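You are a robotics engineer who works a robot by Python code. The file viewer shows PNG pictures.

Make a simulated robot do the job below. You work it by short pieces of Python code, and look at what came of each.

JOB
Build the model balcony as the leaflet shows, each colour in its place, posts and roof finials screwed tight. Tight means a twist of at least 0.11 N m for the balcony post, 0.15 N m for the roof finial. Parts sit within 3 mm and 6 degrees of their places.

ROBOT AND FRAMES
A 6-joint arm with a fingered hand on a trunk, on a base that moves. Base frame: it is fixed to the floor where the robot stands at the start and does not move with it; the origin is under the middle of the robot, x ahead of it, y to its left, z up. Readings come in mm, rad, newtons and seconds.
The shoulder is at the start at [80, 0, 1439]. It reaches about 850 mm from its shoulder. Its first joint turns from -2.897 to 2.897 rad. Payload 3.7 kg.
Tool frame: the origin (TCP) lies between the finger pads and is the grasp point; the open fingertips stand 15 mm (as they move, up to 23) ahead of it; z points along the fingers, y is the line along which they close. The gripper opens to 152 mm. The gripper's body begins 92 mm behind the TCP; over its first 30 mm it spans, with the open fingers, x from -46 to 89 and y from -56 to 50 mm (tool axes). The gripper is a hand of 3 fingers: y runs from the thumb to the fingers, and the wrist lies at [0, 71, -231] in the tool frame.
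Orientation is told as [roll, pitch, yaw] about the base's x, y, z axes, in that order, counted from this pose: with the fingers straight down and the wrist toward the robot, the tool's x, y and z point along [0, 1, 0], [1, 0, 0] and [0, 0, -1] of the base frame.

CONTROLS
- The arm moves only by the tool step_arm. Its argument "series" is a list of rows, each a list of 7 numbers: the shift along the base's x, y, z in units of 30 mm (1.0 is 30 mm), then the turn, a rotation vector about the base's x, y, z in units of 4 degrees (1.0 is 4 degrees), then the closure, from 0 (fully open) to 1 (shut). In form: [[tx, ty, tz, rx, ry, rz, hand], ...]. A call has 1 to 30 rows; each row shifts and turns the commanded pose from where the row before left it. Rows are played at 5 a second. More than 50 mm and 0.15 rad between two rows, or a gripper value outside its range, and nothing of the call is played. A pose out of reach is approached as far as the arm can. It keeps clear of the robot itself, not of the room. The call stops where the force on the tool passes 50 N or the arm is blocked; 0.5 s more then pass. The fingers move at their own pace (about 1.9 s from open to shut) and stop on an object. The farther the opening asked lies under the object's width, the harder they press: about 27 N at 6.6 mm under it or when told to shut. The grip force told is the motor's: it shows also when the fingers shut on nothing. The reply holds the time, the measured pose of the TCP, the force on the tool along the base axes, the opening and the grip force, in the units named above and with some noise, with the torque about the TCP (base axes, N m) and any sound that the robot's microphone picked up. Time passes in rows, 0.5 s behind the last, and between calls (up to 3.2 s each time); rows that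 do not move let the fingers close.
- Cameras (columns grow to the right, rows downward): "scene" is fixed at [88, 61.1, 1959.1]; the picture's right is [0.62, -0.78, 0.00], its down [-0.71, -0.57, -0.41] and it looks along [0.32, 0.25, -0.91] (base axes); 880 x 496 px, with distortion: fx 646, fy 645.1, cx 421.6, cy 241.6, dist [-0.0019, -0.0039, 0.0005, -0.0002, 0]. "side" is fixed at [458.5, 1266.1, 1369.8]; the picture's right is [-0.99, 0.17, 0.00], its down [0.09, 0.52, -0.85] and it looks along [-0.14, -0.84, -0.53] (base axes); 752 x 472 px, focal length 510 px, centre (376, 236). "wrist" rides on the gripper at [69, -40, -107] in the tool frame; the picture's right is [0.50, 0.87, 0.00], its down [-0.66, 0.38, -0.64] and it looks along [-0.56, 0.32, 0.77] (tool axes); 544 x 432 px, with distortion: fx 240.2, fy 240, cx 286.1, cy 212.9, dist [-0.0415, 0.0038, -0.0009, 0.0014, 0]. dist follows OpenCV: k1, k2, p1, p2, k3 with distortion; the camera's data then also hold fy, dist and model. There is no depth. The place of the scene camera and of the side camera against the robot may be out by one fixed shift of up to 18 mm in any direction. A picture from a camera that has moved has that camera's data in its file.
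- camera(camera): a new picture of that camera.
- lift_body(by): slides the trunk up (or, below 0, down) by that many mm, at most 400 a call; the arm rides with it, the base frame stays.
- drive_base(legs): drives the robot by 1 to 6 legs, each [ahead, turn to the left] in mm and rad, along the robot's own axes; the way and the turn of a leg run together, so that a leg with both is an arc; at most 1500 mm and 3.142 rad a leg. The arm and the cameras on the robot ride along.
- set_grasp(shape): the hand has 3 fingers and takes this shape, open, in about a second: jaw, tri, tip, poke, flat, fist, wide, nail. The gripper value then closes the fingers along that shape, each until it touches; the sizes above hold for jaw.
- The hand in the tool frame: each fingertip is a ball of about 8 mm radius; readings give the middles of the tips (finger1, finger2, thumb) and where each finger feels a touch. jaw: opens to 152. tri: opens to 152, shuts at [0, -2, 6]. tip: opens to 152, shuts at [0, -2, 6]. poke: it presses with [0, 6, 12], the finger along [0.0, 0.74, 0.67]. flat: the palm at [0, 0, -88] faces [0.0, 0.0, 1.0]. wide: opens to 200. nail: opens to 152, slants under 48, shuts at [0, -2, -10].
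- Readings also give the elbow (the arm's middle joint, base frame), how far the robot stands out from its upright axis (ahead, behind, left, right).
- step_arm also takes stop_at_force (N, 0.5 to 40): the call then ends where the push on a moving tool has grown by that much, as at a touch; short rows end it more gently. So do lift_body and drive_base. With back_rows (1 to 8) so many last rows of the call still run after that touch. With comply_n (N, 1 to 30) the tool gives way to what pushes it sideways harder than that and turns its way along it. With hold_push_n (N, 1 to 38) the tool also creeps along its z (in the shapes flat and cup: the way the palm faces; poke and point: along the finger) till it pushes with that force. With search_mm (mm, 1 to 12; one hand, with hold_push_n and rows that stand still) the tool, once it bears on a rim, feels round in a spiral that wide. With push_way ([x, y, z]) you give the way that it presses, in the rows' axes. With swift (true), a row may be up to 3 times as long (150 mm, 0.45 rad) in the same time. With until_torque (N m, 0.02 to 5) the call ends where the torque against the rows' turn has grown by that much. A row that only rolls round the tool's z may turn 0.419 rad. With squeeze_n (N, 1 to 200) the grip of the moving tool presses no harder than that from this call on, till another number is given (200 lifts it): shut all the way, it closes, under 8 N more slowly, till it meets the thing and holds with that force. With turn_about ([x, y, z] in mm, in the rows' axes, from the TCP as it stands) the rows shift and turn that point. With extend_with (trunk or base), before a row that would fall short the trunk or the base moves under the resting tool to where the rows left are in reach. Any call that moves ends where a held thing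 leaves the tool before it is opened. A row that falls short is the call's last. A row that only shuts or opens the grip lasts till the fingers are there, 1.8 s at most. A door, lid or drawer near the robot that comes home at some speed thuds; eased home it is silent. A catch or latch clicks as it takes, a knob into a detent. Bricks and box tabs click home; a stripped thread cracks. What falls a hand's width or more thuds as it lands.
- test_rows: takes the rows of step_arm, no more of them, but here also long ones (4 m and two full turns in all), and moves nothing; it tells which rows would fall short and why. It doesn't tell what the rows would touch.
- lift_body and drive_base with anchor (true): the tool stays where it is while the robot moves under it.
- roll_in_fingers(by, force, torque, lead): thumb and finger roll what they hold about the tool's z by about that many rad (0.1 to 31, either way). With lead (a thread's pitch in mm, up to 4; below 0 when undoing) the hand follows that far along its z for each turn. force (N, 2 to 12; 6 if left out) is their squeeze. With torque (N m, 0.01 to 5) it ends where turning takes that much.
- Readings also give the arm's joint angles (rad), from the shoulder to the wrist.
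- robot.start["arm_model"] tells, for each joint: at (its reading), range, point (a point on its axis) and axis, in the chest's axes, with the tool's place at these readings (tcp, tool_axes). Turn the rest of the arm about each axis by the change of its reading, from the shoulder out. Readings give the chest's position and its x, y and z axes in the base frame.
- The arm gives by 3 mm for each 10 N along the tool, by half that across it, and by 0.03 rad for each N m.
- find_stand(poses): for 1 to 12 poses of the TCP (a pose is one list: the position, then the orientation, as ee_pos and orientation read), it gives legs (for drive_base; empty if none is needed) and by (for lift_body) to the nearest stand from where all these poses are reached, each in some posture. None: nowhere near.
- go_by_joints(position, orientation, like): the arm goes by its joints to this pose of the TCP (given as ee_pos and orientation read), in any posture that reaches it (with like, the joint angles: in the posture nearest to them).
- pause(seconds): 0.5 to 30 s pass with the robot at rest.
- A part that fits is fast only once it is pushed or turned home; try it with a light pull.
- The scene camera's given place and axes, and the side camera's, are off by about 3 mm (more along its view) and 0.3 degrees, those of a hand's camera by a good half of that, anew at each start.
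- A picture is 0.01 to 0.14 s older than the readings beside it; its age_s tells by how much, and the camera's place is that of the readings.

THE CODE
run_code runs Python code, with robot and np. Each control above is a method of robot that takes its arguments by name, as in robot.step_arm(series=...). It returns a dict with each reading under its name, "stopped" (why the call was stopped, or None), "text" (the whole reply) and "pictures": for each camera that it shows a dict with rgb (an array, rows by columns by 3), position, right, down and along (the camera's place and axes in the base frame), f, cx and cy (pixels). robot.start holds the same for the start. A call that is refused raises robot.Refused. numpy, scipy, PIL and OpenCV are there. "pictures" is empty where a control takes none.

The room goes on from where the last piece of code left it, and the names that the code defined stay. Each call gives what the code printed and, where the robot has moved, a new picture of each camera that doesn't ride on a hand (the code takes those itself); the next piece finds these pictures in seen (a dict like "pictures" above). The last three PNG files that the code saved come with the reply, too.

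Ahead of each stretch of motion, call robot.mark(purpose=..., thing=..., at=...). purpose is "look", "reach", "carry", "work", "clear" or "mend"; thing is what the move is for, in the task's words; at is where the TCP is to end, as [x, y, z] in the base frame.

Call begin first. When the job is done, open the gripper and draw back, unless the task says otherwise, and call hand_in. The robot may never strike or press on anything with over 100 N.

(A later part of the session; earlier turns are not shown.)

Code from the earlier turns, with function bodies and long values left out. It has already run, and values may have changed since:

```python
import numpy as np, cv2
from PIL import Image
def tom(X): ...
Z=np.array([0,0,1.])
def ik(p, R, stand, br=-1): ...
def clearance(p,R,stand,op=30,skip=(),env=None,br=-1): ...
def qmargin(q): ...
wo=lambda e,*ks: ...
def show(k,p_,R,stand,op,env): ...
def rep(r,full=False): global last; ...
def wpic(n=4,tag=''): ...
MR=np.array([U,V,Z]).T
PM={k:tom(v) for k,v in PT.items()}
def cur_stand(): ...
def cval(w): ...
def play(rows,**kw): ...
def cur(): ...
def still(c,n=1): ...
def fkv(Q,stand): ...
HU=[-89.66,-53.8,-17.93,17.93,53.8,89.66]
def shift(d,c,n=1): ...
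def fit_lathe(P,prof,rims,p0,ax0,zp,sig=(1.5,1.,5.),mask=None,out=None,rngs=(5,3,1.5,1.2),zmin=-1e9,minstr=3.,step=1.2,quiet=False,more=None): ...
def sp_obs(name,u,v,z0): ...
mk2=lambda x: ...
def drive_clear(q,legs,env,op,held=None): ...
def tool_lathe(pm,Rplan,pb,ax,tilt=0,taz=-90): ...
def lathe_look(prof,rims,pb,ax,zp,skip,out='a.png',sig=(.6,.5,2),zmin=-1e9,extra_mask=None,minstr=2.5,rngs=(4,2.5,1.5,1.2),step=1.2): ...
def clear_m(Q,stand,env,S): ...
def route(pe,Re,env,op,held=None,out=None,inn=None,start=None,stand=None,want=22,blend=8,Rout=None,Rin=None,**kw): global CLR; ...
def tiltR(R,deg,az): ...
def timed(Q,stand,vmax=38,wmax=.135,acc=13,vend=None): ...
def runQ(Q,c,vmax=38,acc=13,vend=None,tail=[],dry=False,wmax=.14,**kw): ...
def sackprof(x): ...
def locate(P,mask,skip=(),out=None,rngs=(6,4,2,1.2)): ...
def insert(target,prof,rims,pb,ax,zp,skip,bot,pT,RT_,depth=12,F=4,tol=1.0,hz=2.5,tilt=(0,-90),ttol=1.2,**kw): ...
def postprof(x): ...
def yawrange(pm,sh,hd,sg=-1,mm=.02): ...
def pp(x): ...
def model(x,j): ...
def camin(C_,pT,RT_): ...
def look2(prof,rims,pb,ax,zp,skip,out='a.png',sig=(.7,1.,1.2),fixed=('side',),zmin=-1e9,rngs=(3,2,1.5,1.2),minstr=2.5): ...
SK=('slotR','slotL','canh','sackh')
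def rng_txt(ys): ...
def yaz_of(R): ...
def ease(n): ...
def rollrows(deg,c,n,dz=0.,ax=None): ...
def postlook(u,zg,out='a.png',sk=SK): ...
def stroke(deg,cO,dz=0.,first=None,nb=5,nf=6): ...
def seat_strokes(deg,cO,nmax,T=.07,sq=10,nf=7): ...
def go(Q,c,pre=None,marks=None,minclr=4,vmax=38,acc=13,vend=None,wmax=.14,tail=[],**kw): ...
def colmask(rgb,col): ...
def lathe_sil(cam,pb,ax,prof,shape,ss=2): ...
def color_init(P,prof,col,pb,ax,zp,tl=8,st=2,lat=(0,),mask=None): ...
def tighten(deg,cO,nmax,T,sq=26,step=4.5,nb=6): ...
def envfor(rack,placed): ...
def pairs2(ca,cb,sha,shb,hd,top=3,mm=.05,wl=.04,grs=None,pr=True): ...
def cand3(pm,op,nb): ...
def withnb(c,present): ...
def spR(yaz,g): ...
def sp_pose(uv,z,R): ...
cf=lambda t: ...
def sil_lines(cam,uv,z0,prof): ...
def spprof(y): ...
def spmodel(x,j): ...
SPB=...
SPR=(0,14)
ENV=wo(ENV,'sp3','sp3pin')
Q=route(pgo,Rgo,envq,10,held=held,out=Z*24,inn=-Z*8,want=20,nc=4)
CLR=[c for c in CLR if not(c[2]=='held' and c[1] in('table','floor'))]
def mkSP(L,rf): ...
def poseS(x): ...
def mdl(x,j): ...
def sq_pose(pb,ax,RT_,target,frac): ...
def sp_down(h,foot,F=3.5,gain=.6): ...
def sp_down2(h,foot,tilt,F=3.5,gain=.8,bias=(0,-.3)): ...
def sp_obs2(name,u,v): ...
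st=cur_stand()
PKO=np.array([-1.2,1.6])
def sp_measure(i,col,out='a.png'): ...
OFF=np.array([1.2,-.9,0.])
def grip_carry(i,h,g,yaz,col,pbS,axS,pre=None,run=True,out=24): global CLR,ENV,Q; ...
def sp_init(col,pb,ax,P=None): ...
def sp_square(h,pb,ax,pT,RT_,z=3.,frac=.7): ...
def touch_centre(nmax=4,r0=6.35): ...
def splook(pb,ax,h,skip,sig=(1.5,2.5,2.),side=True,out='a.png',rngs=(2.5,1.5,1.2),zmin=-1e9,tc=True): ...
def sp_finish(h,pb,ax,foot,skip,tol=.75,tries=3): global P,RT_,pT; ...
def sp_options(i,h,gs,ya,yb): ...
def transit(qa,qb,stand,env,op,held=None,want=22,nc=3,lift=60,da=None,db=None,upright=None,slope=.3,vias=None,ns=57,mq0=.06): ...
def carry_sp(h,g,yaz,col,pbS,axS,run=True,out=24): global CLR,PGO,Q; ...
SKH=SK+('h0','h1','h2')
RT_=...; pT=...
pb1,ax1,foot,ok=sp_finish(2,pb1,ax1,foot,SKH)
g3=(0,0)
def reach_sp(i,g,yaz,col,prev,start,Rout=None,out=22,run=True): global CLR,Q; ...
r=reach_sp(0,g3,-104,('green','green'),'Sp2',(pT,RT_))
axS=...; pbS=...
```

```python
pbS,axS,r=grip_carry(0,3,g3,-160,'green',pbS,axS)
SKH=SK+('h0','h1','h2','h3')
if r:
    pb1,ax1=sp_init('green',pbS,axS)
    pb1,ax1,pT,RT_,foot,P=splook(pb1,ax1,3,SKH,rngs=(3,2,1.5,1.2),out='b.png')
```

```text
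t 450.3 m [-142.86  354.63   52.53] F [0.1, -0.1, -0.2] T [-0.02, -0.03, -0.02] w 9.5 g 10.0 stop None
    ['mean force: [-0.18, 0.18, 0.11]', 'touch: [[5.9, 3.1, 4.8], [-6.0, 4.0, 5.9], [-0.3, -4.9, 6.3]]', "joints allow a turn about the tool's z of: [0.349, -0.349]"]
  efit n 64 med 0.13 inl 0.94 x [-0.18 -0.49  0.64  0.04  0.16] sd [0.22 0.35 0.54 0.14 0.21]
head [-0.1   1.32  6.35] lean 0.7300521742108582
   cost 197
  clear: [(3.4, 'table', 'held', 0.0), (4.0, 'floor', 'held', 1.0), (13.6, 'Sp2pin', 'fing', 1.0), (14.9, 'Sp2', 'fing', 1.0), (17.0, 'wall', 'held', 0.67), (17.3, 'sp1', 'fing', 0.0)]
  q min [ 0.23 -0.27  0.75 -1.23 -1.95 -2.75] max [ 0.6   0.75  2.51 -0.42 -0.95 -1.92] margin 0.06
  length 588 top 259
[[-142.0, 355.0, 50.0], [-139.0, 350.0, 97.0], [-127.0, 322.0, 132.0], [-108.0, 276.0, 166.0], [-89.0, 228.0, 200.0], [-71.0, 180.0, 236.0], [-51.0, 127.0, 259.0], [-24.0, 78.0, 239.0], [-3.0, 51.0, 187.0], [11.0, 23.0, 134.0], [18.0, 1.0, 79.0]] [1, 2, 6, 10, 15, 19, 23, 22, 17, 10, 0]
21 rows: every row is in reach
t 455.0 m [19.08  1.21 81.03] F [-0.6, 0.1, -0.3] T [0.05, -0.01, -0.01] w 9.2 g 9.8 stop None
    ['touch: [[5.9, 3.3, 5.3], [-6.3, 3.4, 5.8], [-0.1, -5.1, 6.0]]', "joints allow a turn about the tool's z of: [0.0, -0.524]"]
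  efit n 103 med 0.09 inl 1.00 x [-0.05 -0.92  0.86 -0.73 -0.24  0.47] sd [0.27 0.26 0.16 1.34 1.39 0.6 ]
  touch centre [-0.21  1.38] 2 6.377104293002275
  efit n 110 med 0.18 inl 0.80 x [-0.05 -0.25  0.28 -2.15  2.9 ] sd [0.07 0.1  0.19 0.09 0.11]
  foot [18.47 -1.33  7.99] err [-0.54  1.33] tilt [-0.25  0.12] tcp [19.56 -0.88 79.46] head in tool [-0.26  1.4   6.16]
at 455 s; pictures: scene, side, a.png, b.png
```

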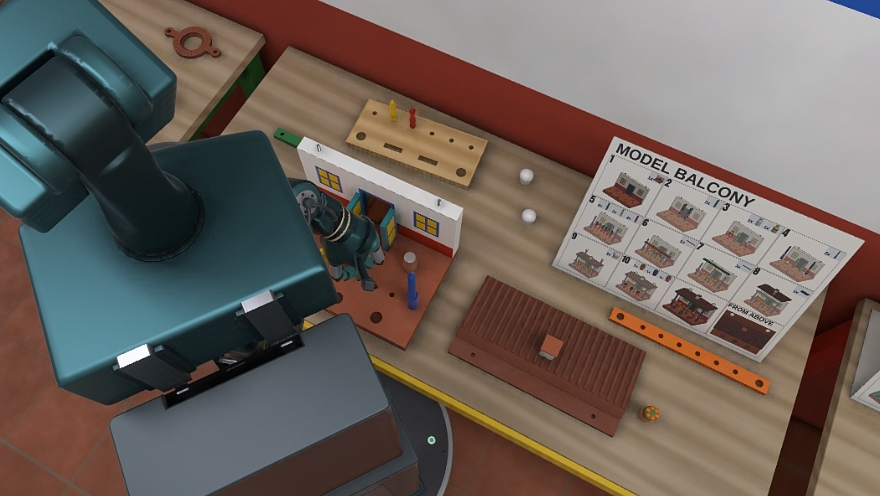

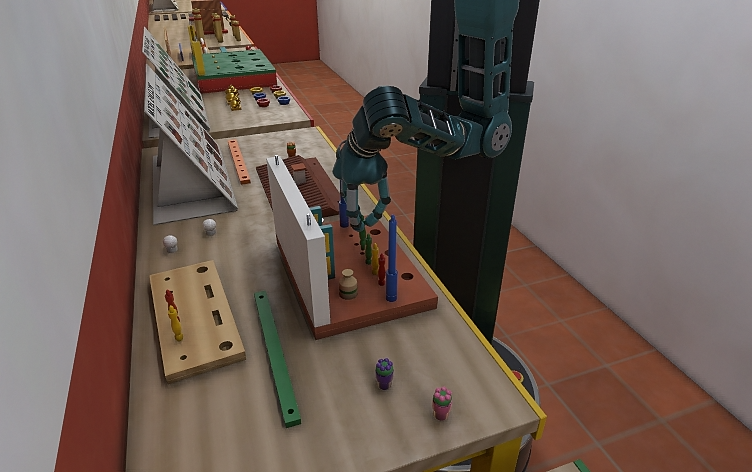

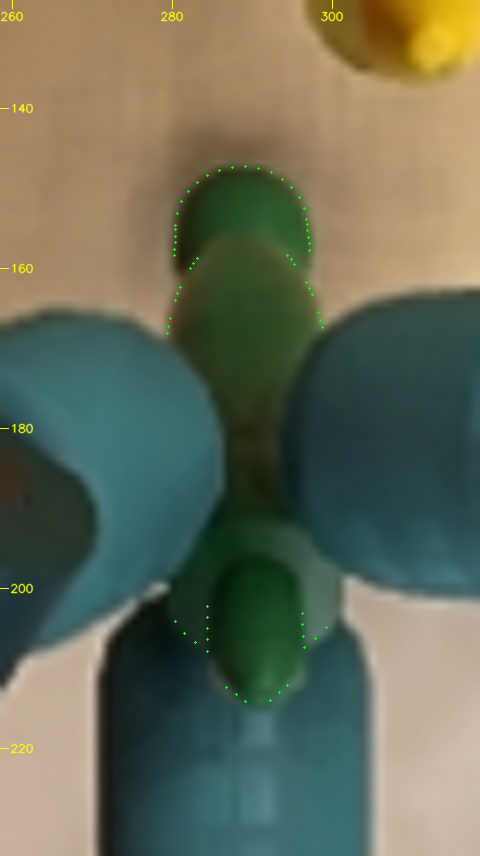

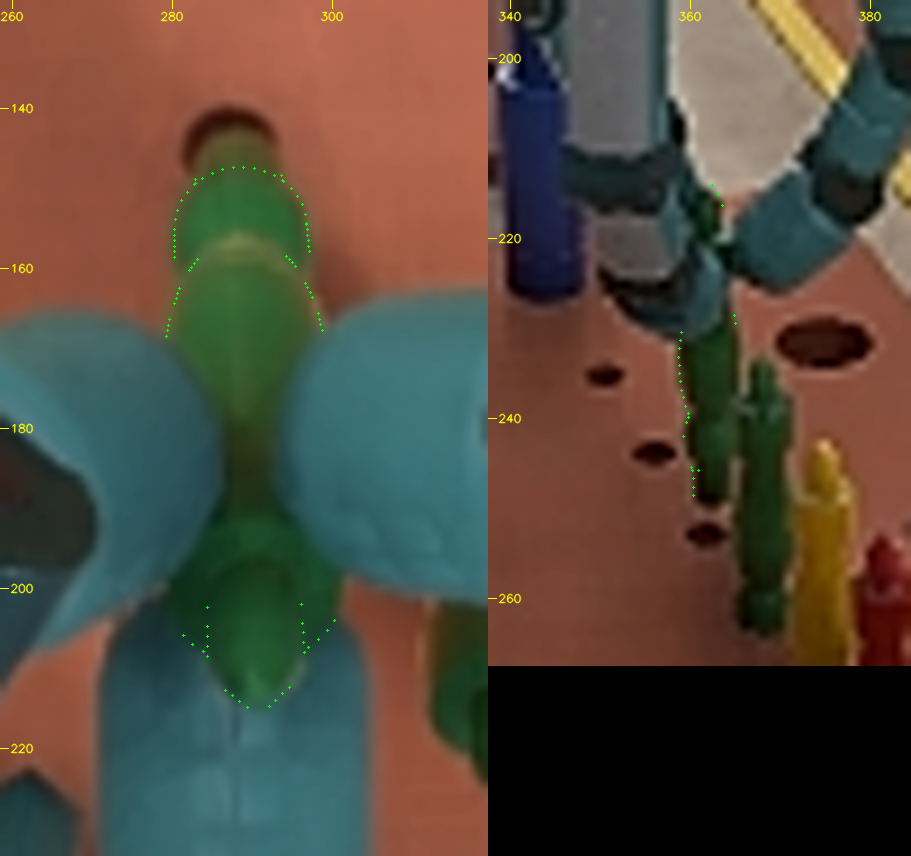

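```python
def sp_finish(h,pb,ax,foot,skip,tol=.75,tries=3,b0=(0,-1.0)):
    global pT,RT_,P
    for k in range(tries):
        err=np.array([HU[h]-foot[0],-foot[1],0])
        if np.linalg.norm(err)<tol and foot[2]<3.2: break
        dz=min(0,1.3-foot[2]) if foot[2]>1.2 else 0
        play(shift(MR@(err*.85+(np.array([*b0,0]) if k==0 else 0))+Z*dz,1.,1 if abs(dz)<2.6 else 2))
        pb,ax,pT,RT_,foot,P=splook(pb,ax,h,skip,out='a.png')
    else:
        if np.hypot(HU[h]-foot[0],foot[1])>1.0: return pb,ax,foot,False
    dn=sp_down2(h,foot,np.degrees((RT_@ax)@MR)[:2]*.7,gain=.7,bias=(0,0))
    ok=dn>foot[2]+6
    pb,ax,pT,RT_,foot2,P=splook(pb,ax,h,skip,out='b.png',zmin=-.1 if ok else -1e9,rngs=(3.5,2.5,1.5,1.2))
    return pb,ax,foot2,ok
pb1,ax1,foot,ok=sp_finish(3,pb1,ax1,foot,SKH); print(ok)
```

```text
t 455.7 m [17.9   0.93 74.03] F [0.1, 0.3, -0.5] T [0.0, 0.02, 0.0] w 10.0 g 9.7 stop None
    ['touch: [[6.0, 4.0, 5.2], [-6.4, 4.2, 4.8], [0.1, -5.7, 6.2]]', "joints allow a turn about the tool's z of: [0.175, -0.524]"]
  efit n 98 med 0.08 inl 1.00 x [-0.62 -1.41  0.25 -0.12  0.27 -0.41] sd [0.26 0.26 0.15 1.38 1.39 0.6 ]
  touch centre [-0.23  1.3 ] 3 6.531963146852012
  efit n 100 med 0.23 inl 0.80 x [ 0.18 -0.05  0.16  0.41 -0.39] sd [0.07 0.1  0.17 0.08 0.1 ]
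  foot [17.01 -0.1   1.93] err [0.92 0.1 ] tilt [ 0.27 -0.21] tcp [18.5  -0.04 73.24] head in tool [-0.2   1.21  6.01]
t 456.2 m [19.53  0.91 74.63] F [0.2, 0.3, 0.5] T [0.02, 0.01, 0.0] w 10.0 g 10.0 stop None
    ['touch: [[5.6, 4.1, 5.1], [-5.8, 4.4, 5.0], [0.4, -5.5, 5.7]]', "joints allow a turn about the tool's z of: [0.175, -0.524]"]
  efit n 98 med 0.07 inl 0.99 x [-1.34  0.08  0.4   0.24  0.58 -0.36] sd [0.26 0.26 0.15 1.38 1.39 0.6 ]
  touch centre [-0.22  1.22] 4 6.526918297409804
  efit n 98 med 0.22 inl 0.85 x [ 0.03  0.02  0.03 -0.05 -0.02] sd [0.06 0.08 0.15 0.08 0.1 ]
  foot [18.02  0.37  1.97] err [-0.09 -0.37] tilt [ 0.25 -0.3 ] tcp [19.46  0.29 73.25] head in tool [-0.22  1.19  5.98]
t 458.7 m [17.88 -0.18 58.53] F [-0.7, 0.1, 0.1] T [0.01, 0.0, 0.01] w 10.5 g 9.7 stop stopped in row 10: the force on the tool changed by as much as was asked; the commanded pose now lies on the row's line, as far along as the tool got
    ['touch: [[5.7, 3.4, 4.4], [-6.2, 4.2, 4.5], [-0.2, -5.0, 5.1]]', "joints allow a turn about the tool's z of: [0.175, -0.349]", "stopped in row 10: the force on the tool changed by as much as was asked; the commanded pose now lies on the row's line, as far along as the tool got"]
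  went down 16.1 expected 14.3
  efit n 98 med 0.07 inl 1.00 x [-1.29 -1.62  0.82  0.02  0.2   0.21] sd [0.24 0.23 0.14 1.36 1.36 0.57]
  touch centre [-0.27  1.22] 4 6.552554307384589
  efit n 90 med 0.16 inl 0.83 x [-0.04  0.06  0.08  0.13 -0.43] sd [0.06 0.08 0.16 0.08 0.09]
  foot [ 17.35   0.24 -13.44] err [ 0.58 -0.24] tilt [ 0.46 -0.59] tcp [19.07 -0.21 57.75] head in tool [-0.27  1.22  5.89]
True
at 459 s; pictures: scene, side, a.png, b.png
```

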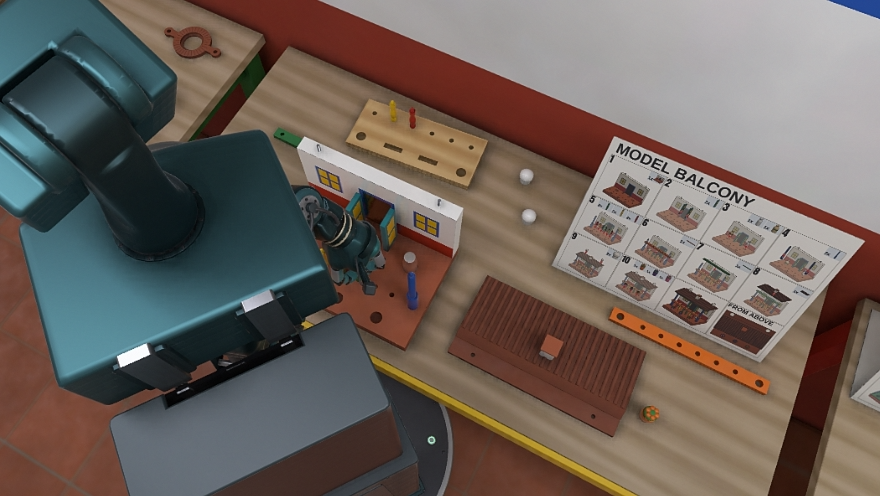

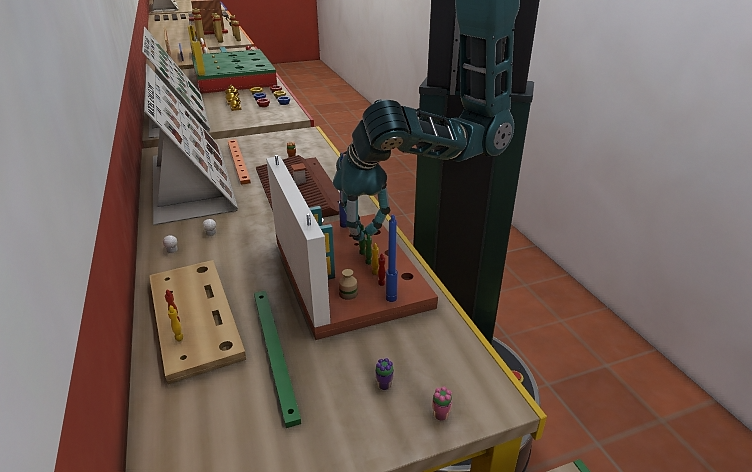

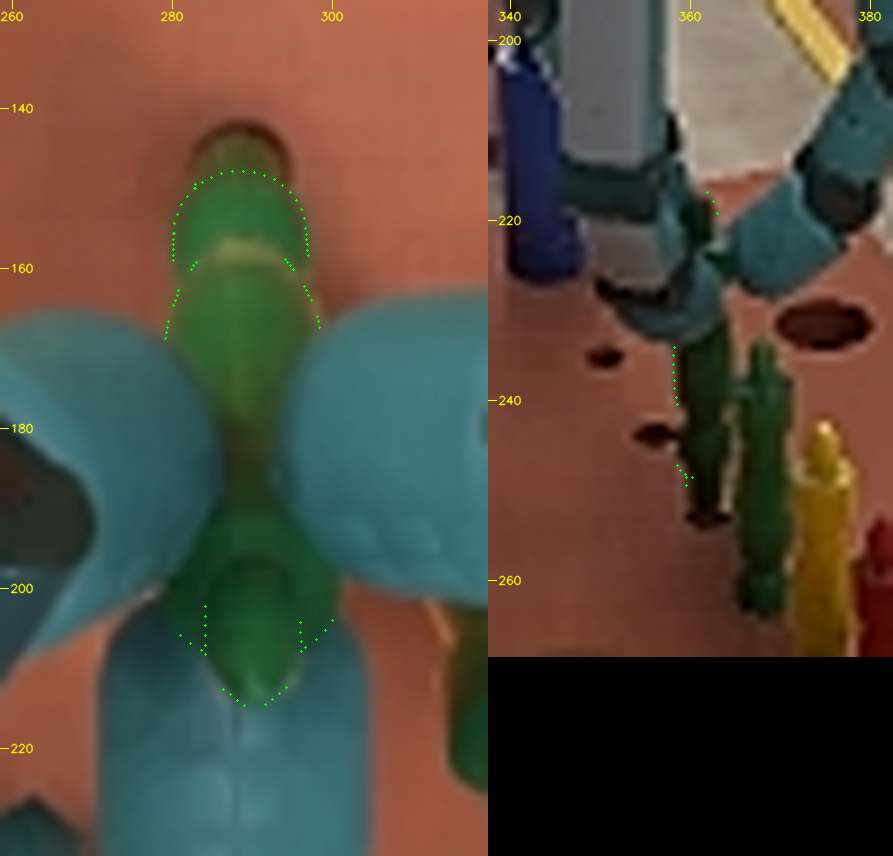

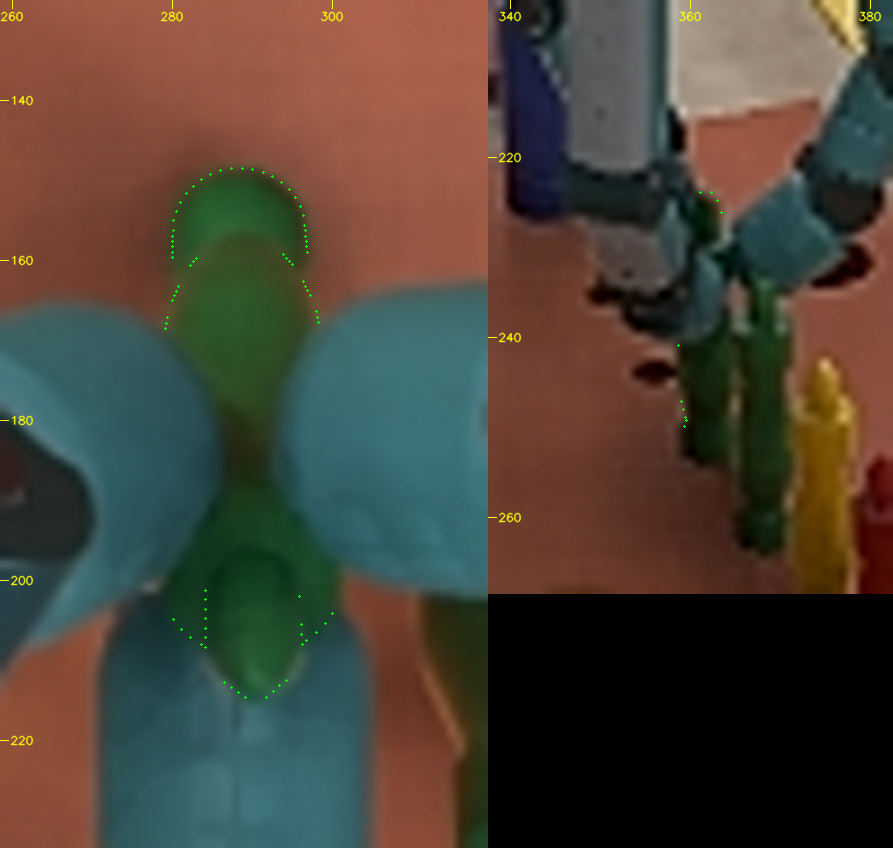

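```python
ENV.update(sp_obs2('Sp3',HU[3],0))
sp_options(1,4,((0,0),),(-105,-115),(-158,-165))
r=reach_sp(1,(0,0),-110,('green','yellow'),'Sp3',(pT,RT_))
if r: pbS,axS,P=sp_measure(1,'yellow')
```

```text
(0, 0)
    pick-105 [ 0.67  0.7   0.87 -0.39 -0.97 -2.5 ] 577 [(14.1, 'roomwall', 'fing'), (18.4, 'sp2', 'fing'), (20.3, 'sp2pin', 'fing')]
    pick-115 [ 0.65  0.73  0.8  -0.51 -1.02 -2.28] 583 [(17.1, 'roomwall', 'fing'), (22.6, 'sp2', 'fing'), (25.6, 'sp2pin', 'fing')]
      pl-158 [ 0.8  -0.34  2.29 -0.68 -1.7  -2.01] 321 [(6.9, 'Sp3', 'fing'), (9.2, 'Sp3pin', 'fing'), (18.7, 'PR', 'fing')]
     hov-158 [ 0.8  -0.31  2.37 -0.69 -1.78 -2.08] 302 [(15.4, 'Sp3pin', 'fing'), (18.4, 'Sp3', 'fing'), (19.9, 'PR', 'fing')]
      pl-165 [ 0.79 -0.31  2.27 -0.71 -1.79 -1.92] 326 [(9.7, 'Sp3', 'fing'), (13.0, 'Sp3pin', 'fing'), (14.2, 'PR', 'fing')]
     hov-165 [ 0.79 -0.28  2.35 -0.73 -1.86 -1.99] 307 [(15.7, 'PR', 'fing'), (16.8, 'Sp3pin', 'fing'), (19.5, 'Sp3', 'fing')]
   cost 137
  clear: [(0.4, 'Sp3', 'fing', 0.0), (1.5, 'sp1', 'fing', 1.0), (3.9, 'Sp3pin', 'fing', 0.01), (4.6, 'sp1pin', 'fing', 0.97), (7.8, 'Sp2', 'fing', 0.0), (10.2, 'Sp2pin', 'fing', 0.0)]
  q min [ 0.51 -0.3   0.85 -0.88 -1.95 -2.52] max [ 0.66  0.71  2.5  -0.43 -1.   -1.86] margin 0.06
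  length 531 top 212
[[19.0, -0.0, 58.0], [16.0, 11.0, 109.0], [7.0, 43.0, 152.0], [-5.0, 80.0, 189.0], [-21.0, 126.0, 211.0], [-37.0, 176.0, 204.0], [-52.0, 223.0, 182.0], [-66.0, 270.0, 158.0], [-80.0, 314.0, 132.0], [-92.0, 347.0, 104.0], [-97.0, 357.0, 66.0]]
[(4.6, 'sp1pin', 'fing', 0.97), (7.8, 'Sp2', 'fing', 0.0), (10.2, 'Sp2pin', 'fing', 0.0), (16.9, 'roomwall', 'fing', 0.99)]
18 rows: every row is in reach
t 459.9 m [17.84 -0.38 58.43] F [-0.3, 0.0, 0.3] T [-0.01, 0.01, -0.01] w 20.5 g 0.1 stop None
    ['mean force: [-0.03, -0.24, 0.6]', "joints allow a turn about the tool's z of: [0.175, -0.349]"]
t 464.1 m [-97.67 356.1   50.23] F [0.5, 0.3, 0.4] T [0.0, -0.02, -0.04] w 25.2 g 0.1 stop None
    ["joints allow a turn about the tool's z of: [0.524, -0.349]"]
  efit n 129 med 0.15 inl 0.90 x [ 0.13  0.4   1.62  0.22 -0.7 ] sd [0.13 0.23 0.38 0.09 0.13]
head [-0.82 -1.21  6.85] lean 0.7741997192999663
at 464 s; pictures: scene, side, a.png
```

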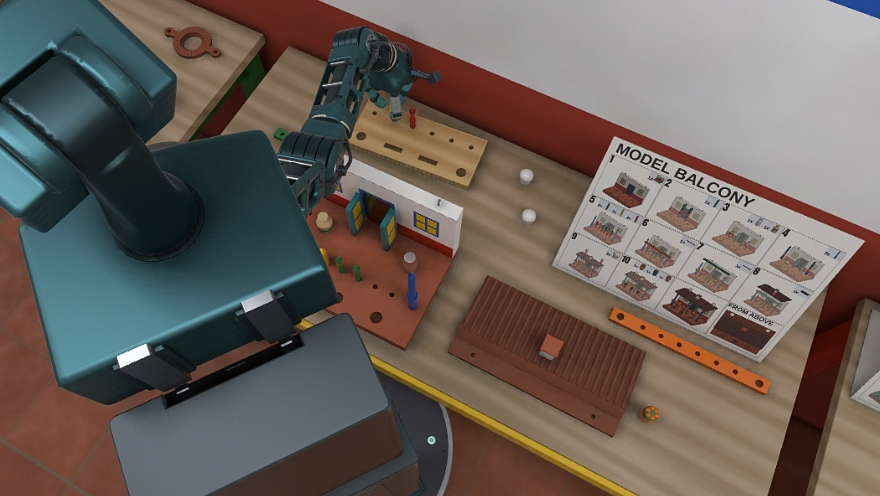

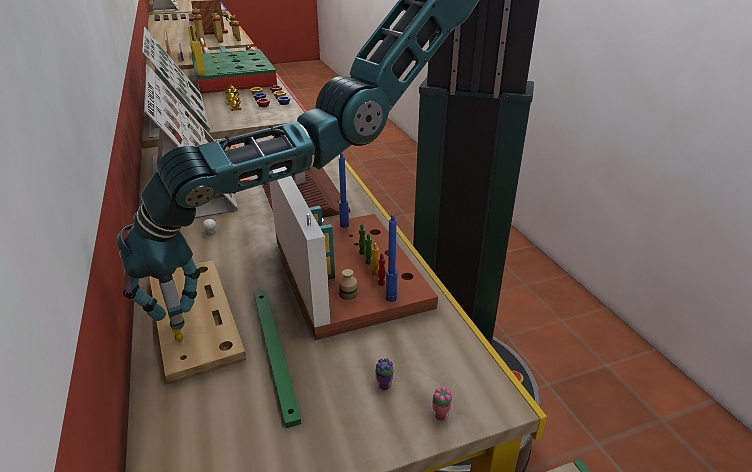

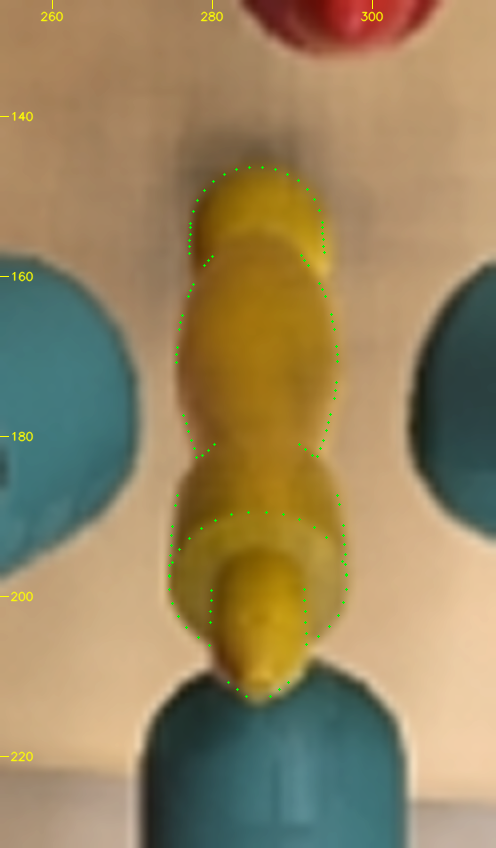

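```python
def grip_carry(i,h,g,yaz,col,pbS,axS,run=True,out=24):
    global ENV,Q,CLR
    p_,R_=cur(); hd_=pbS+axS*(pbS[2]-6)/-axS[2]; d=np.array([hd_[0],hd_[1]-.5,0])*.8; rows=still(1.,2)
    if np.linalg.norm(d)>1.1:
        dw=R_@d; dw[2]=0; rows=shift(dw,cval(21))+rows; pbS=pbS-R_.T@dw
    r=play(rows,squeeze_n=10)
    if not 6<r['gripper_width']<13: print('bad grip'); return None
    P=wpic(5)
    pbS,axS=fit_lathe(P,SPB,SPR,pbS,axS,53,(1.3,.7,1.5),out='a.png',rngs=(4,3,2,1.5,1.2),minstr=2.5)
    print('head',pbS+axS*53,'lean',np.degrees(np.arccos(-axS[2])))
    ENV=wo(ENV,'sp%d'%i,'sp%dpin'%i)
    return carry_sp(h,g,yaz,col,pbS,axS,run,out)
pbS,axS,r=grip_carry(1,4,(0,0),-162,'yellow',pbS,axS)
SKH=SK+('h0','h1','h2','h3','h4')
if r:
    pb1,ax1=sp_init('yellow',pbS,axS)
    pb1,ax1,pT,RT_,foot,P=splook(pb1,ax1,4,SKH,rngs=(3,2,1.5,1.2),out='b.png')
    Image.fromarray(P['rgb']).resize((1088,864),Image.LANCZOS).save('c.png')
```

```text
t 465.6 m [-97.45 357.69  51.33] F [-1.0, -0.5, -0.5] T [0.01, -0.01, 0.0] w 10.2 g 10.4 stop None
    ['mean force: [-0.05, -0.45, -0.21]', 'touch: [[3.6, 3.4, 5.9], [-7.2, 3.7, 4.6], [0.3, -5.8, 5.3]]', "joints allow a turn about the tool's z of: [0.524, -0.349]"]
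  efit n 64 med 0.21 inl 0.83 x [-0.07  1.41  1.05  0.26  1.48] sd [0.23 0.37 0.56 0.15 0.23]
head [-1.57  0.23  5.79] lean 0.9120254441698156
   cost 189
  clear: [(2.8, 'table', 'held', 0.0), (4.0, 'floor', 'held', 1.0), (12.7, 'Sp3pin', 'fing', 1.0), (14.1, 'Sp3', 'fing', 1.0), (17.0, 'wall', 'held', 0.66), (18.0, 'roomwall', 'fing', 0.01)]
  q min [ 0.45 -0.32  0.83 -1.19 -1.95 -2.78] max [ 0.78  0.71  2.51 -0.44 -0.98 -1.98] margin 0.06
  length 592 top 259
[[-98.0, 358.0, 49.0], [-95.0, 352.0, 99.0], [-80.0, 320.0, 135.0], [-57.0, 274.0, 167.0], [-35.0, 229.0, 200.0], [-14.0, 185.0, 235.0], [9.0, 135.0, 258.0], [33.0, 85.0, 242.0], [47.0, 53.0, 193.0], [53.0, 24.0, 141.0], [53.0, 0.0, 86.0]] [1, 3, 7, 10, 14, 19, 22, 21, 16, 10, 1]
21 rows: every row is in reach
t 470.3 m [53.57 -0.26 79.43] F [0.3, 0.3, 0.3] T [0.01, 0.02, 0.01] w 10.2 g 10.9 stop None
    ['touch: [[4.5, 3.2, 6.2], [-6.7, 3.6, 4.7], [0.7, -6.6, 5.1]]', "joints allow a turn about the tool's z of: [0.175, -0.873]"]
  efit n 92 med 0.08 inl 1.00 x [-0.22 -0.12  0.03  0.89  0.26 -0.23] sd [0.27 0.24 0.2  1.33 1.4  0.67]
  touch centre [-1.56 -0.02] 2 6.517946426974184
  efit n 95 med 0.18 inl 0.85 x [-0.12  0.06  1.09 -0.5   1.12] sd [0.07 0.11 0.18 0.08 0.11]
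  foot [53.41  2.78  8.26] err [ 0.39 -2.78] tilt [ 1.46 -1.37] tcp [55.2  -0.34 78.41] head in tool [-1.43 -0.33  4.92]
at 470 s; pictures: scene, side, a.png, b.png, c.png
```

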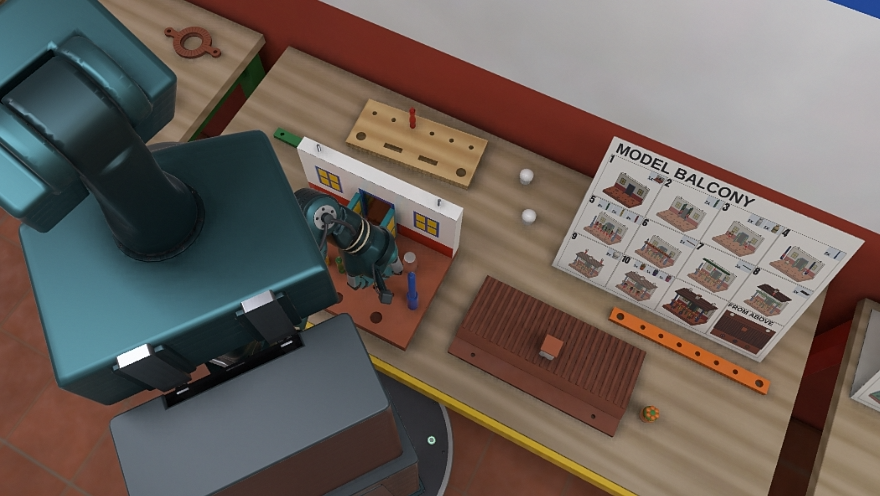

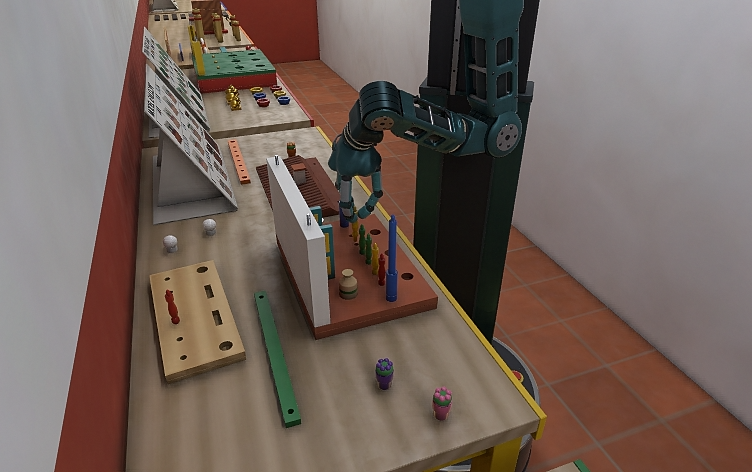

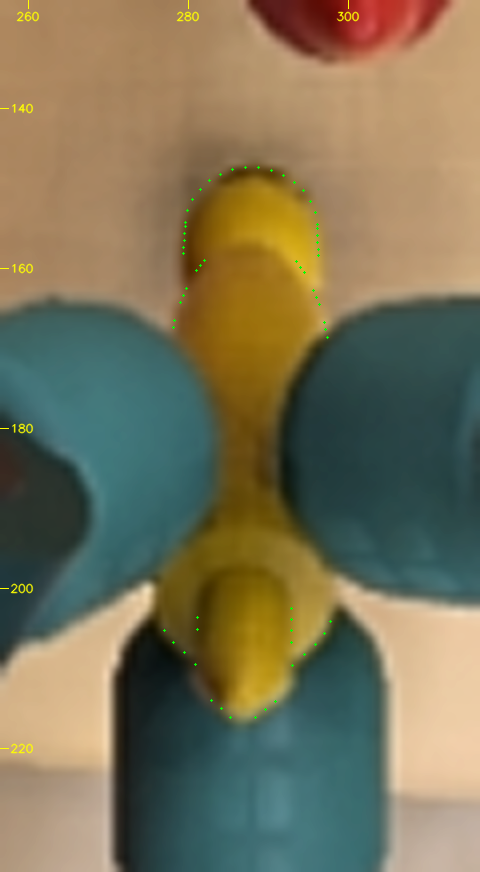

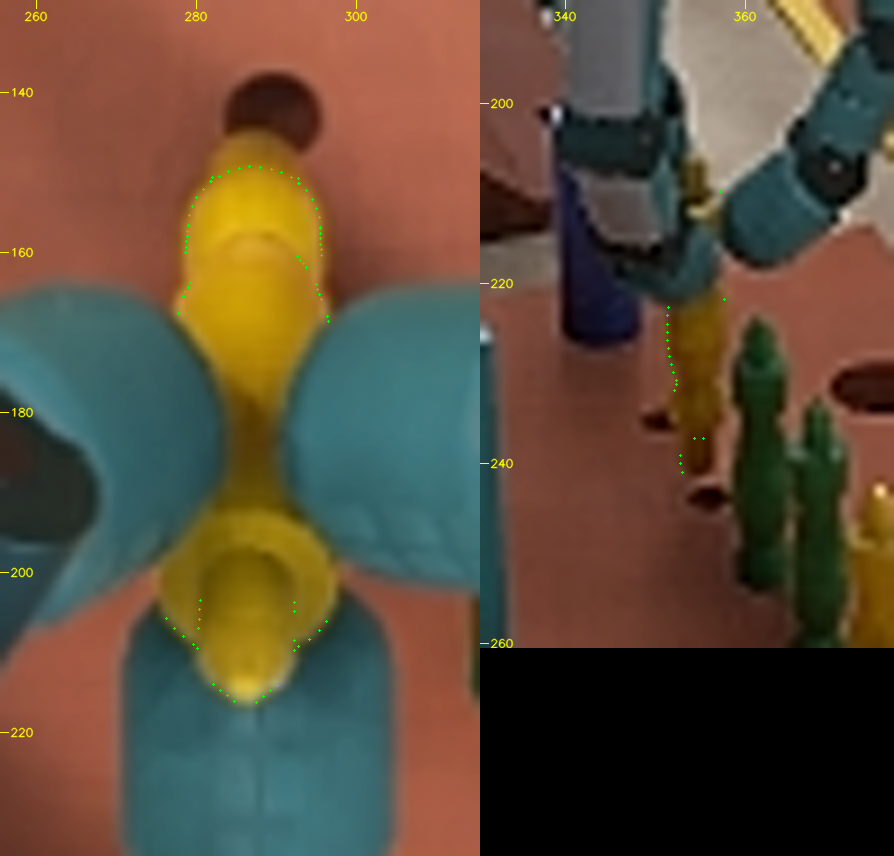

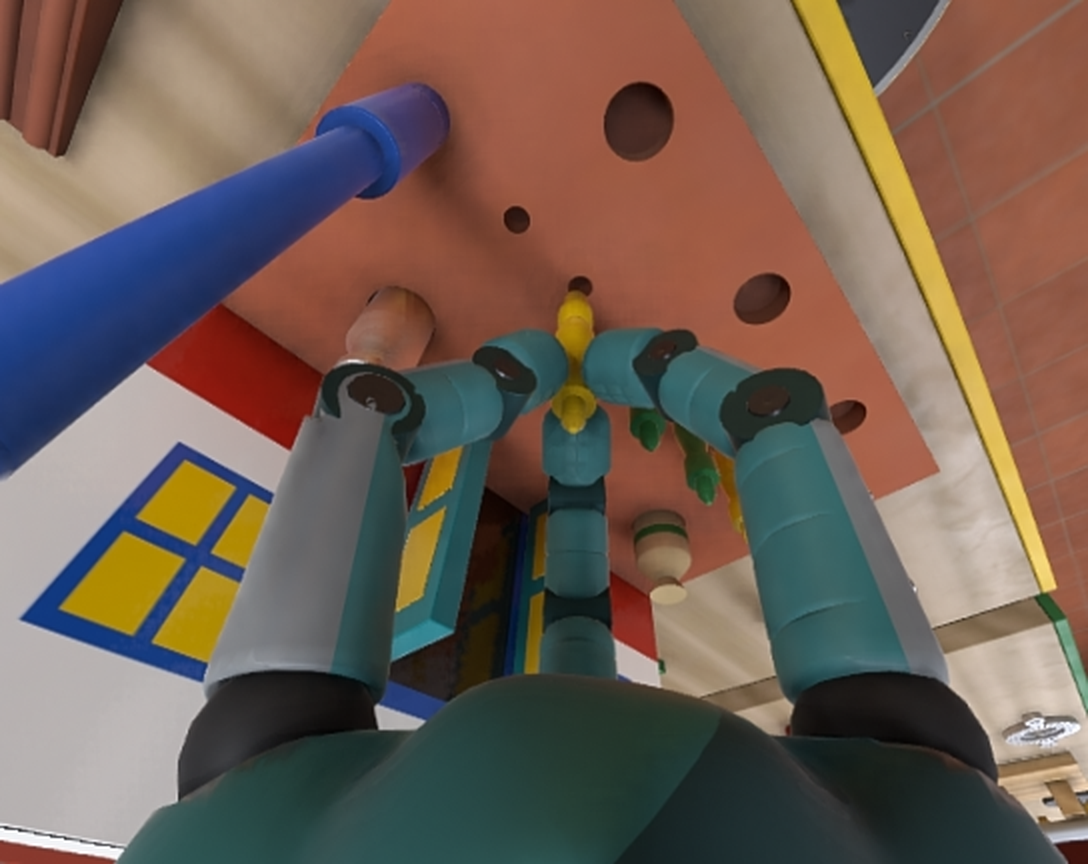

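```python
pb1,ax1,foot,ok=sp_finish(4,pb1,ax1,foot,SKH,b0=(.2,-1.0)); print(ok)
```

```text
t 471.2 m [55.53 -1.68 70.53] F [0.3, 0.6, 0.4] T [-0.03, -0.03, 0.0] w 10.1 g 10.4 stop None
    ['touch: [[4.6, 3.4, 5.8], [-7.7, 4.0, 4.9], [0.0, -7.0, 5.3]]', "joints allow a turn about the tool's z of: [0.349, -0.873]"]
  efit n 92 med 0.07 inl 1.00 x [-1.67 -1.2   1.01  0.22  0.24  0.66] sd [0.26 0.23 0.19 1.31 1.38 0.66]
  touch centre [-1.62 -0.01] 3 6.741445029565688
  efit n 89 med 0.19 inl 0.88 x [-0.11  0.11 -0.29 -0.22  0.14] sd [0.06 0.1  0.17 0.08 0.1 ]
  foot [54.15 -0.96  0.49] err [-0.35  0.96] tilt [ 1.16 -1.21] tcp [55.74 -3.96 70.94] head in tool [-1.55 -0.2   5.2 ]
t 471.9 m [54.25 -2.44 70.93] F [-0.6, 0.5, -0.7] T [0.02, 0.0, 0.01] w 10.1 g 9.8 stop None
    ['touch: [[3.5, 3.2, 5.5], [-6.7, 4.1, 4.7], [0.2, -6.8, 6.2]]', "joints allow a turn about the tool's z of: [0.349, -0.873]"]
  efit n 92 med 0.06 inl 1.00 x [-1.02 -0.08  0.92  0.3   0.03  0.26] sd [0.26 0.23 0.19 1.31 1.39 0.66]
  touch centre [-1.7  -0.15] 4 6.703285699158552
  efit n 91 med 0.16 inl 0.86 x [ 0.    0.05 -0.11  0.    0.12] sd [0.06 0.09 0.15 0.08 0.1 ]
  foot [53.7   0.1   0.54] err [ 0.1 -0.1] tilt [ 1.12 -1.14] tcp [55.28 -2.88 71.1 ] head in tool [-1.61 -0.2   5.31]
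t 474.3 m [54.13 -2.01 56.73] F [-0.7, 0.0, 1.1] T [-0.02, -0.02, -0.01] w 11.4 g 10.5 stop stopped in row 9: the force on the tool changed by as much as was asked; the commanded pose now lies on the row's line, as far along as the tool got
    ['touch: [[3.6, 3.2, 6.7], [-7.5, 3.8, 5.8], [-0.3, -7.1, 5.0]]', "joints allow a turn about the tool's z of: [0.349, -0.873]", "stopped in row 9: the force on the tool changed by as much as was asked; the commanded pose now lies on the row's line, as far along as the tool got"]
  went down 14.2 expected 12.8
  efit n 92 med 0.06 inl 1.00 x [-0.98 -0.58  1.28  0.99  0.79  0.19] sd [0.24 0.2  0.18 1.27 1.37 0.64]
  touch centre [-1.77 -0.32] 4 6.82658111515961
  efit n 77 med 0.19 inl 0.79 x [ 0.05  0.06  0.45  0.64 -0.26] sd [0.06 0.09 0.15 0.08 0.1 ]
  foot [ 53.06   0.62 -13.51] err [ 0.74 -0.62] tilt [ 1.79 -1.14] tcp [55.35 -2.41 56.58] head in tool [-1.66 -0.27  4.86]
True
at 474 s; pictures: scene, side, a.png, b.png
```

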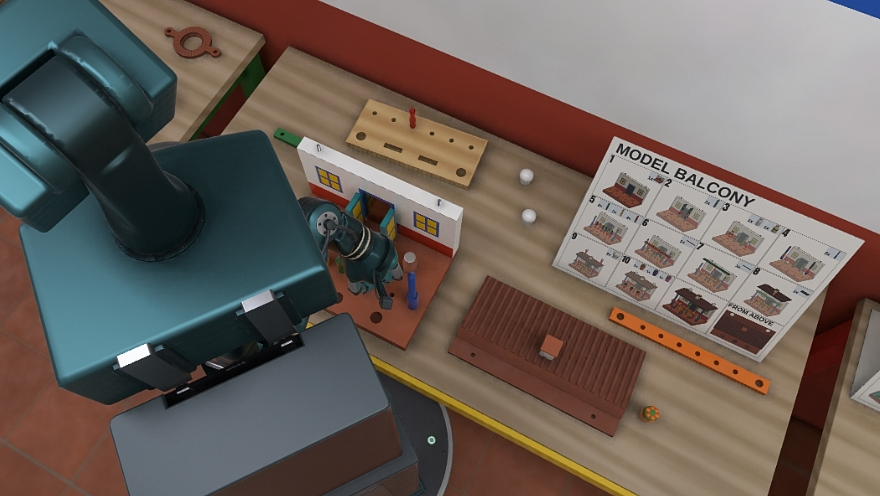

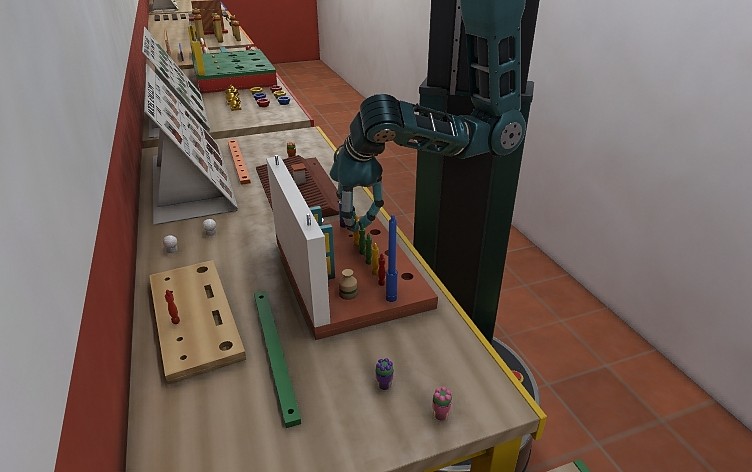

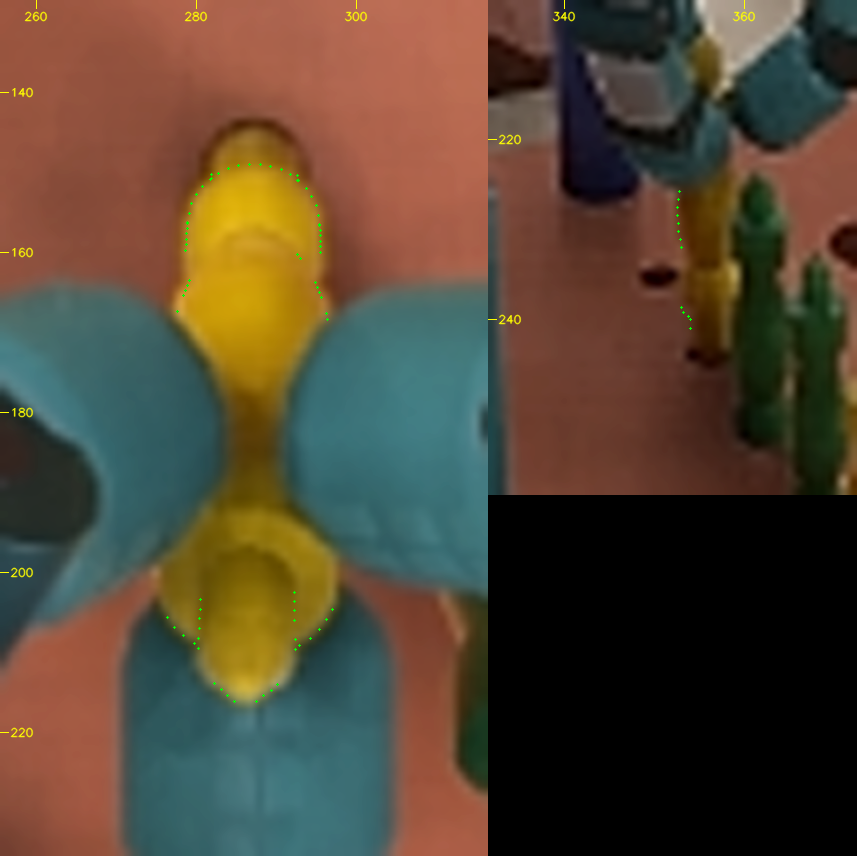

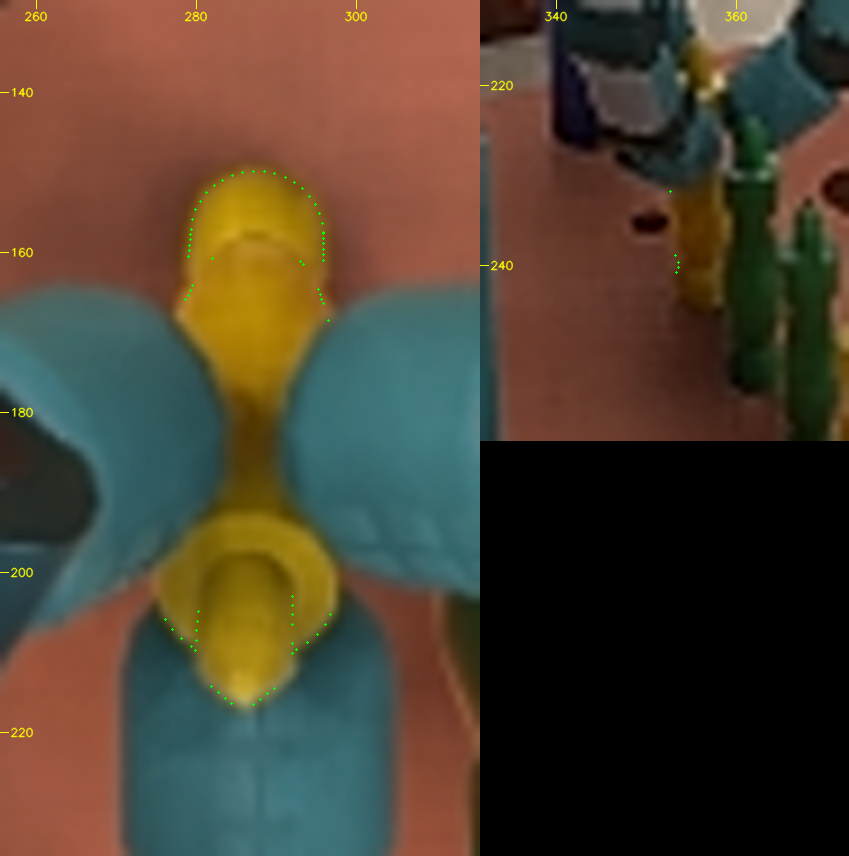

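```python
ENV.update(sp_obs2('Sp4',HU[4],0))
e1=wo(ENV,'sp2','sp2pin'); L=[]
for a_ in range(-120,31,15):
    for y in range(-180,-125,5):
        c=[]
        for l in (9,13):
            R=spR(y,(l,a_)); q,D,out=clearance(sp_pose((HU[5],0),52,R),R,st,20,env=e1); c.append((min(o[0] for o in out),qmargin(q),out[0][1:]))
            q=ik(sp_pose((HU[5],0),52+26,R),R,st)[0]; c.append((99,qmargin(q),''))
        if min(x[1] for x in c)>.04: L.append((round(min(x[0] for x in c),1),a_,y,round(min(x[1] for x in c),2),c[0][0],c[0][2],c[2][0],c[2][2]))
L.sort(key=lambda x:-x[0])
for l in L[:10]: print(l)
for a_ in (-75,-60,-45):
    for y in (-95,-105,-115):
        R=spR(y,(15,a_)); show('pick%d/%d'%(a_,y),tom(sp_pose(PM['sp2'][:2]+PKO,46,R)),R,st,24,e1)
```

```text
(np.float64(4.8), -75, -155, np.float64(0.19), np.float64(4.8), ('PR', 'palm'), np.float64(5.2), ('Sp4', 'fing'))
(np.float64(4.7), -60, -155, np.float64(0.21), np.float64(4.8), ('Sp4', 'fing'), np.float64(4.7), ('Sp4', 'fing'))
(np.float64(4.1), -45, -155, np.float64(0.25), np.float64(4.4), ('Sp4', 'fing'), np.float64(4.1), ('Sp4', 'fing'))
(np.float64(3.6), -30, -155, np.float64(0.24), np.float64(4.0), ('PR', 'fing'), np.float64(3.6), ('Sp4', 'fing'))
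(np.float64(3.2), -90, -150, np.float64(0.22), np.float64(3.2), ('Sp4', 'fing'), np.float64(3.2), ('Sp4', 'fing'))
(np.float64(2.7), -75, -150, np.float64(0.24), np.float64(2.7), ('Sp4', 'fing'), np.float64(2.7), ('Sp4', 'fing'))
(np.float64(2.3), -90, -155, np.float64(0.17), np.float64(2.3), ('PR', 'palm'), np.float64(4.7), ('PRc', 'fing'))
(np.float64(2.3), -60, -160, np.float64(0.16), np.float64(2.3), ('PR', 'fing'), np.float64(3.7), ('PR', 'fing'))
(np.float64(2.2), -75, -160, np.float64(0.13), np.float64(2.2), ('PR', 'fing'), np.float64(3.4), ('PR', 'fing'))
(np.float64(2.1), -60, -150, np.float64(0.24), np.float64(2.3), ('Sp4', 'fing'), np.float64(2.1), ('Sp4', 'fing'))
  pick-75/-95 [ 0.66  0.66  0.88 -0.54 -0.92 -2.69] 576 [(11.7, 'roomwall', 'fing'), (41.3, 'rack', 'fing'), (50.0, 'wsL', 'fore')]
  pick-75/-105 [ 0.65  0.75  0.72 -0.68 -0.97 -2.44] 589 [(10.9, 'roomwall', 'fing'), (41.3, 'rack', 'fing'), (57.3, 'table', 'fing')]
  pick-75/-115 [ 0.63  0.89  0.42 -0.81 -0.98 -2.15] 604 [(11.7, 'roomwall', 'fing'), (41.3, 'rack', 'fing'), (57.3, 'table', 'fing')]
  pick-60/-95 [ 0.67  0.6   0.99 -0.54 -0.89 -2.69] 564 [(15.1, 'roomwall', 'fing'), (38.9, 'wsL', 'fore'), (41.2, 'rack', 'fing')]
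  pick-60/-105 [ 0.64  0.67  0.86 -0.69 -0.96 -2.44] 578 [(14.4, 'roomwall', 'fing'), (41.2, 'rack', 'fing'), (45.6, 'wsL', 'fore')]
  pick-60/-115 [ 0.63  0.77  0.66 -0.81 -1.02 -2.2 ] 593 [(15.1, 'roomwall', 'fing'), (41.2, 'rack', 'fing'), (57.2, 'table', 'fing')]
  pick-45/-95 [ 0.68  0.54  1.08 -0.52 -0.86 -2.69] 554 [(18.3, 'roomwall', 'fing'), (32.9, 'wsL', 'fore'), (41.4, 'rack', 'fing')]
  pick-45/-105 [ 0.65  0.6   0.97 -0.68 -0.93 -2.44] 566 [(17.8, 'roomwall', 'fing'), (34.6, 'wsL', 'fore'), (41.4, 'rack', 'fing')]
  pick-45/-115 [ 0.62  0.68  0.82 -0.81 -1.01 -2.2 ] 581 [(18.7, 'roomwall', 'fing'), (41.4, 'rack', 'fing'), (43.9, 'wsL', 'fore')]
at 474 s; pictures: none, as the robot has not moved
```

```python
g5=(14,-65)
r=reach_sp(2,g5,-101,('yellow','red'),'Sp4',(pT,RT_))
if r: pbS,axS,P=sp_measure(2,'red')
```

```text
cost 142
  clear: [(-1.2, 'Sp4', 'fing', 0.0), (1.0, 'sp2', 'fing', 0.99), (2.3, 'Sp4pin', 'fing', 0.01), (4.1, 'sp2pin', 'fing', 0.97), (7.5, 'Sp3', 'fing', 0.0), (9.4, 'Sp3pin', 'fing', 0.0)]
  q min [ 0.64 -0.34  0.9  -0.82 -1.95 -2.64] max [ 0.79  0.65  2.5  -0.57 -0.95 -1.94] margin 0.06
  length 533 top 212
[[55.0, -2.0, 57.0], [53.0, 8.0, 108.0], [45.0, 40.0, 151.0], [33.0, 77.0, 189.0], [18.0, 123.0, 211.0], [4.0, 174.0, 204.0], [-9.0, 220.0, 179.0], [-22.0, 266.0, 153.0], [-36.0, 312.0, 129.0], [-49.0, 349.0, 102.0], [-52.0, 360.0, 62.0]]
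[(4.1, 'sp2pin', 'fing', 0.97), (7.5, 'Sp3', 'fing', 0.0), (9.4, 'Sp3pin', 'fing', 0.0), (13.8, 'PR', 'fing', 0.0)]
18 rows: every row is in reach
t 475.6 m [54.15 -2.42 56.63] F [-0.6, 0.9, 0.5] T [0.02, -0.01, 0.01] w 20.5 g 0.0 stop None
    ['mean force: [0.08, -0.1, 0.3]', "joints allow a turn about the tool's z of: [0.349, -0.873]"]
t 479.7 m [-54.46 361.95  52.63] F [-0.3, 0.9, 0.3] T [0.0, 0.01, 0.01] w 24.6 g 0.0 stop None
    ["joints allow a turn about the tool's z of: [0.524, -0.175]"]
  efit n 104 med 0.22 inl 0.92 x [-0.01  1.8   1.36  0.2  -0.56] sd [0.11 0.15 0.45 0.1  0.11]
head [-0.54  0.27  8.04] lean 14.413784611578025
at 480 s; pictures: scene, side, a.png
```

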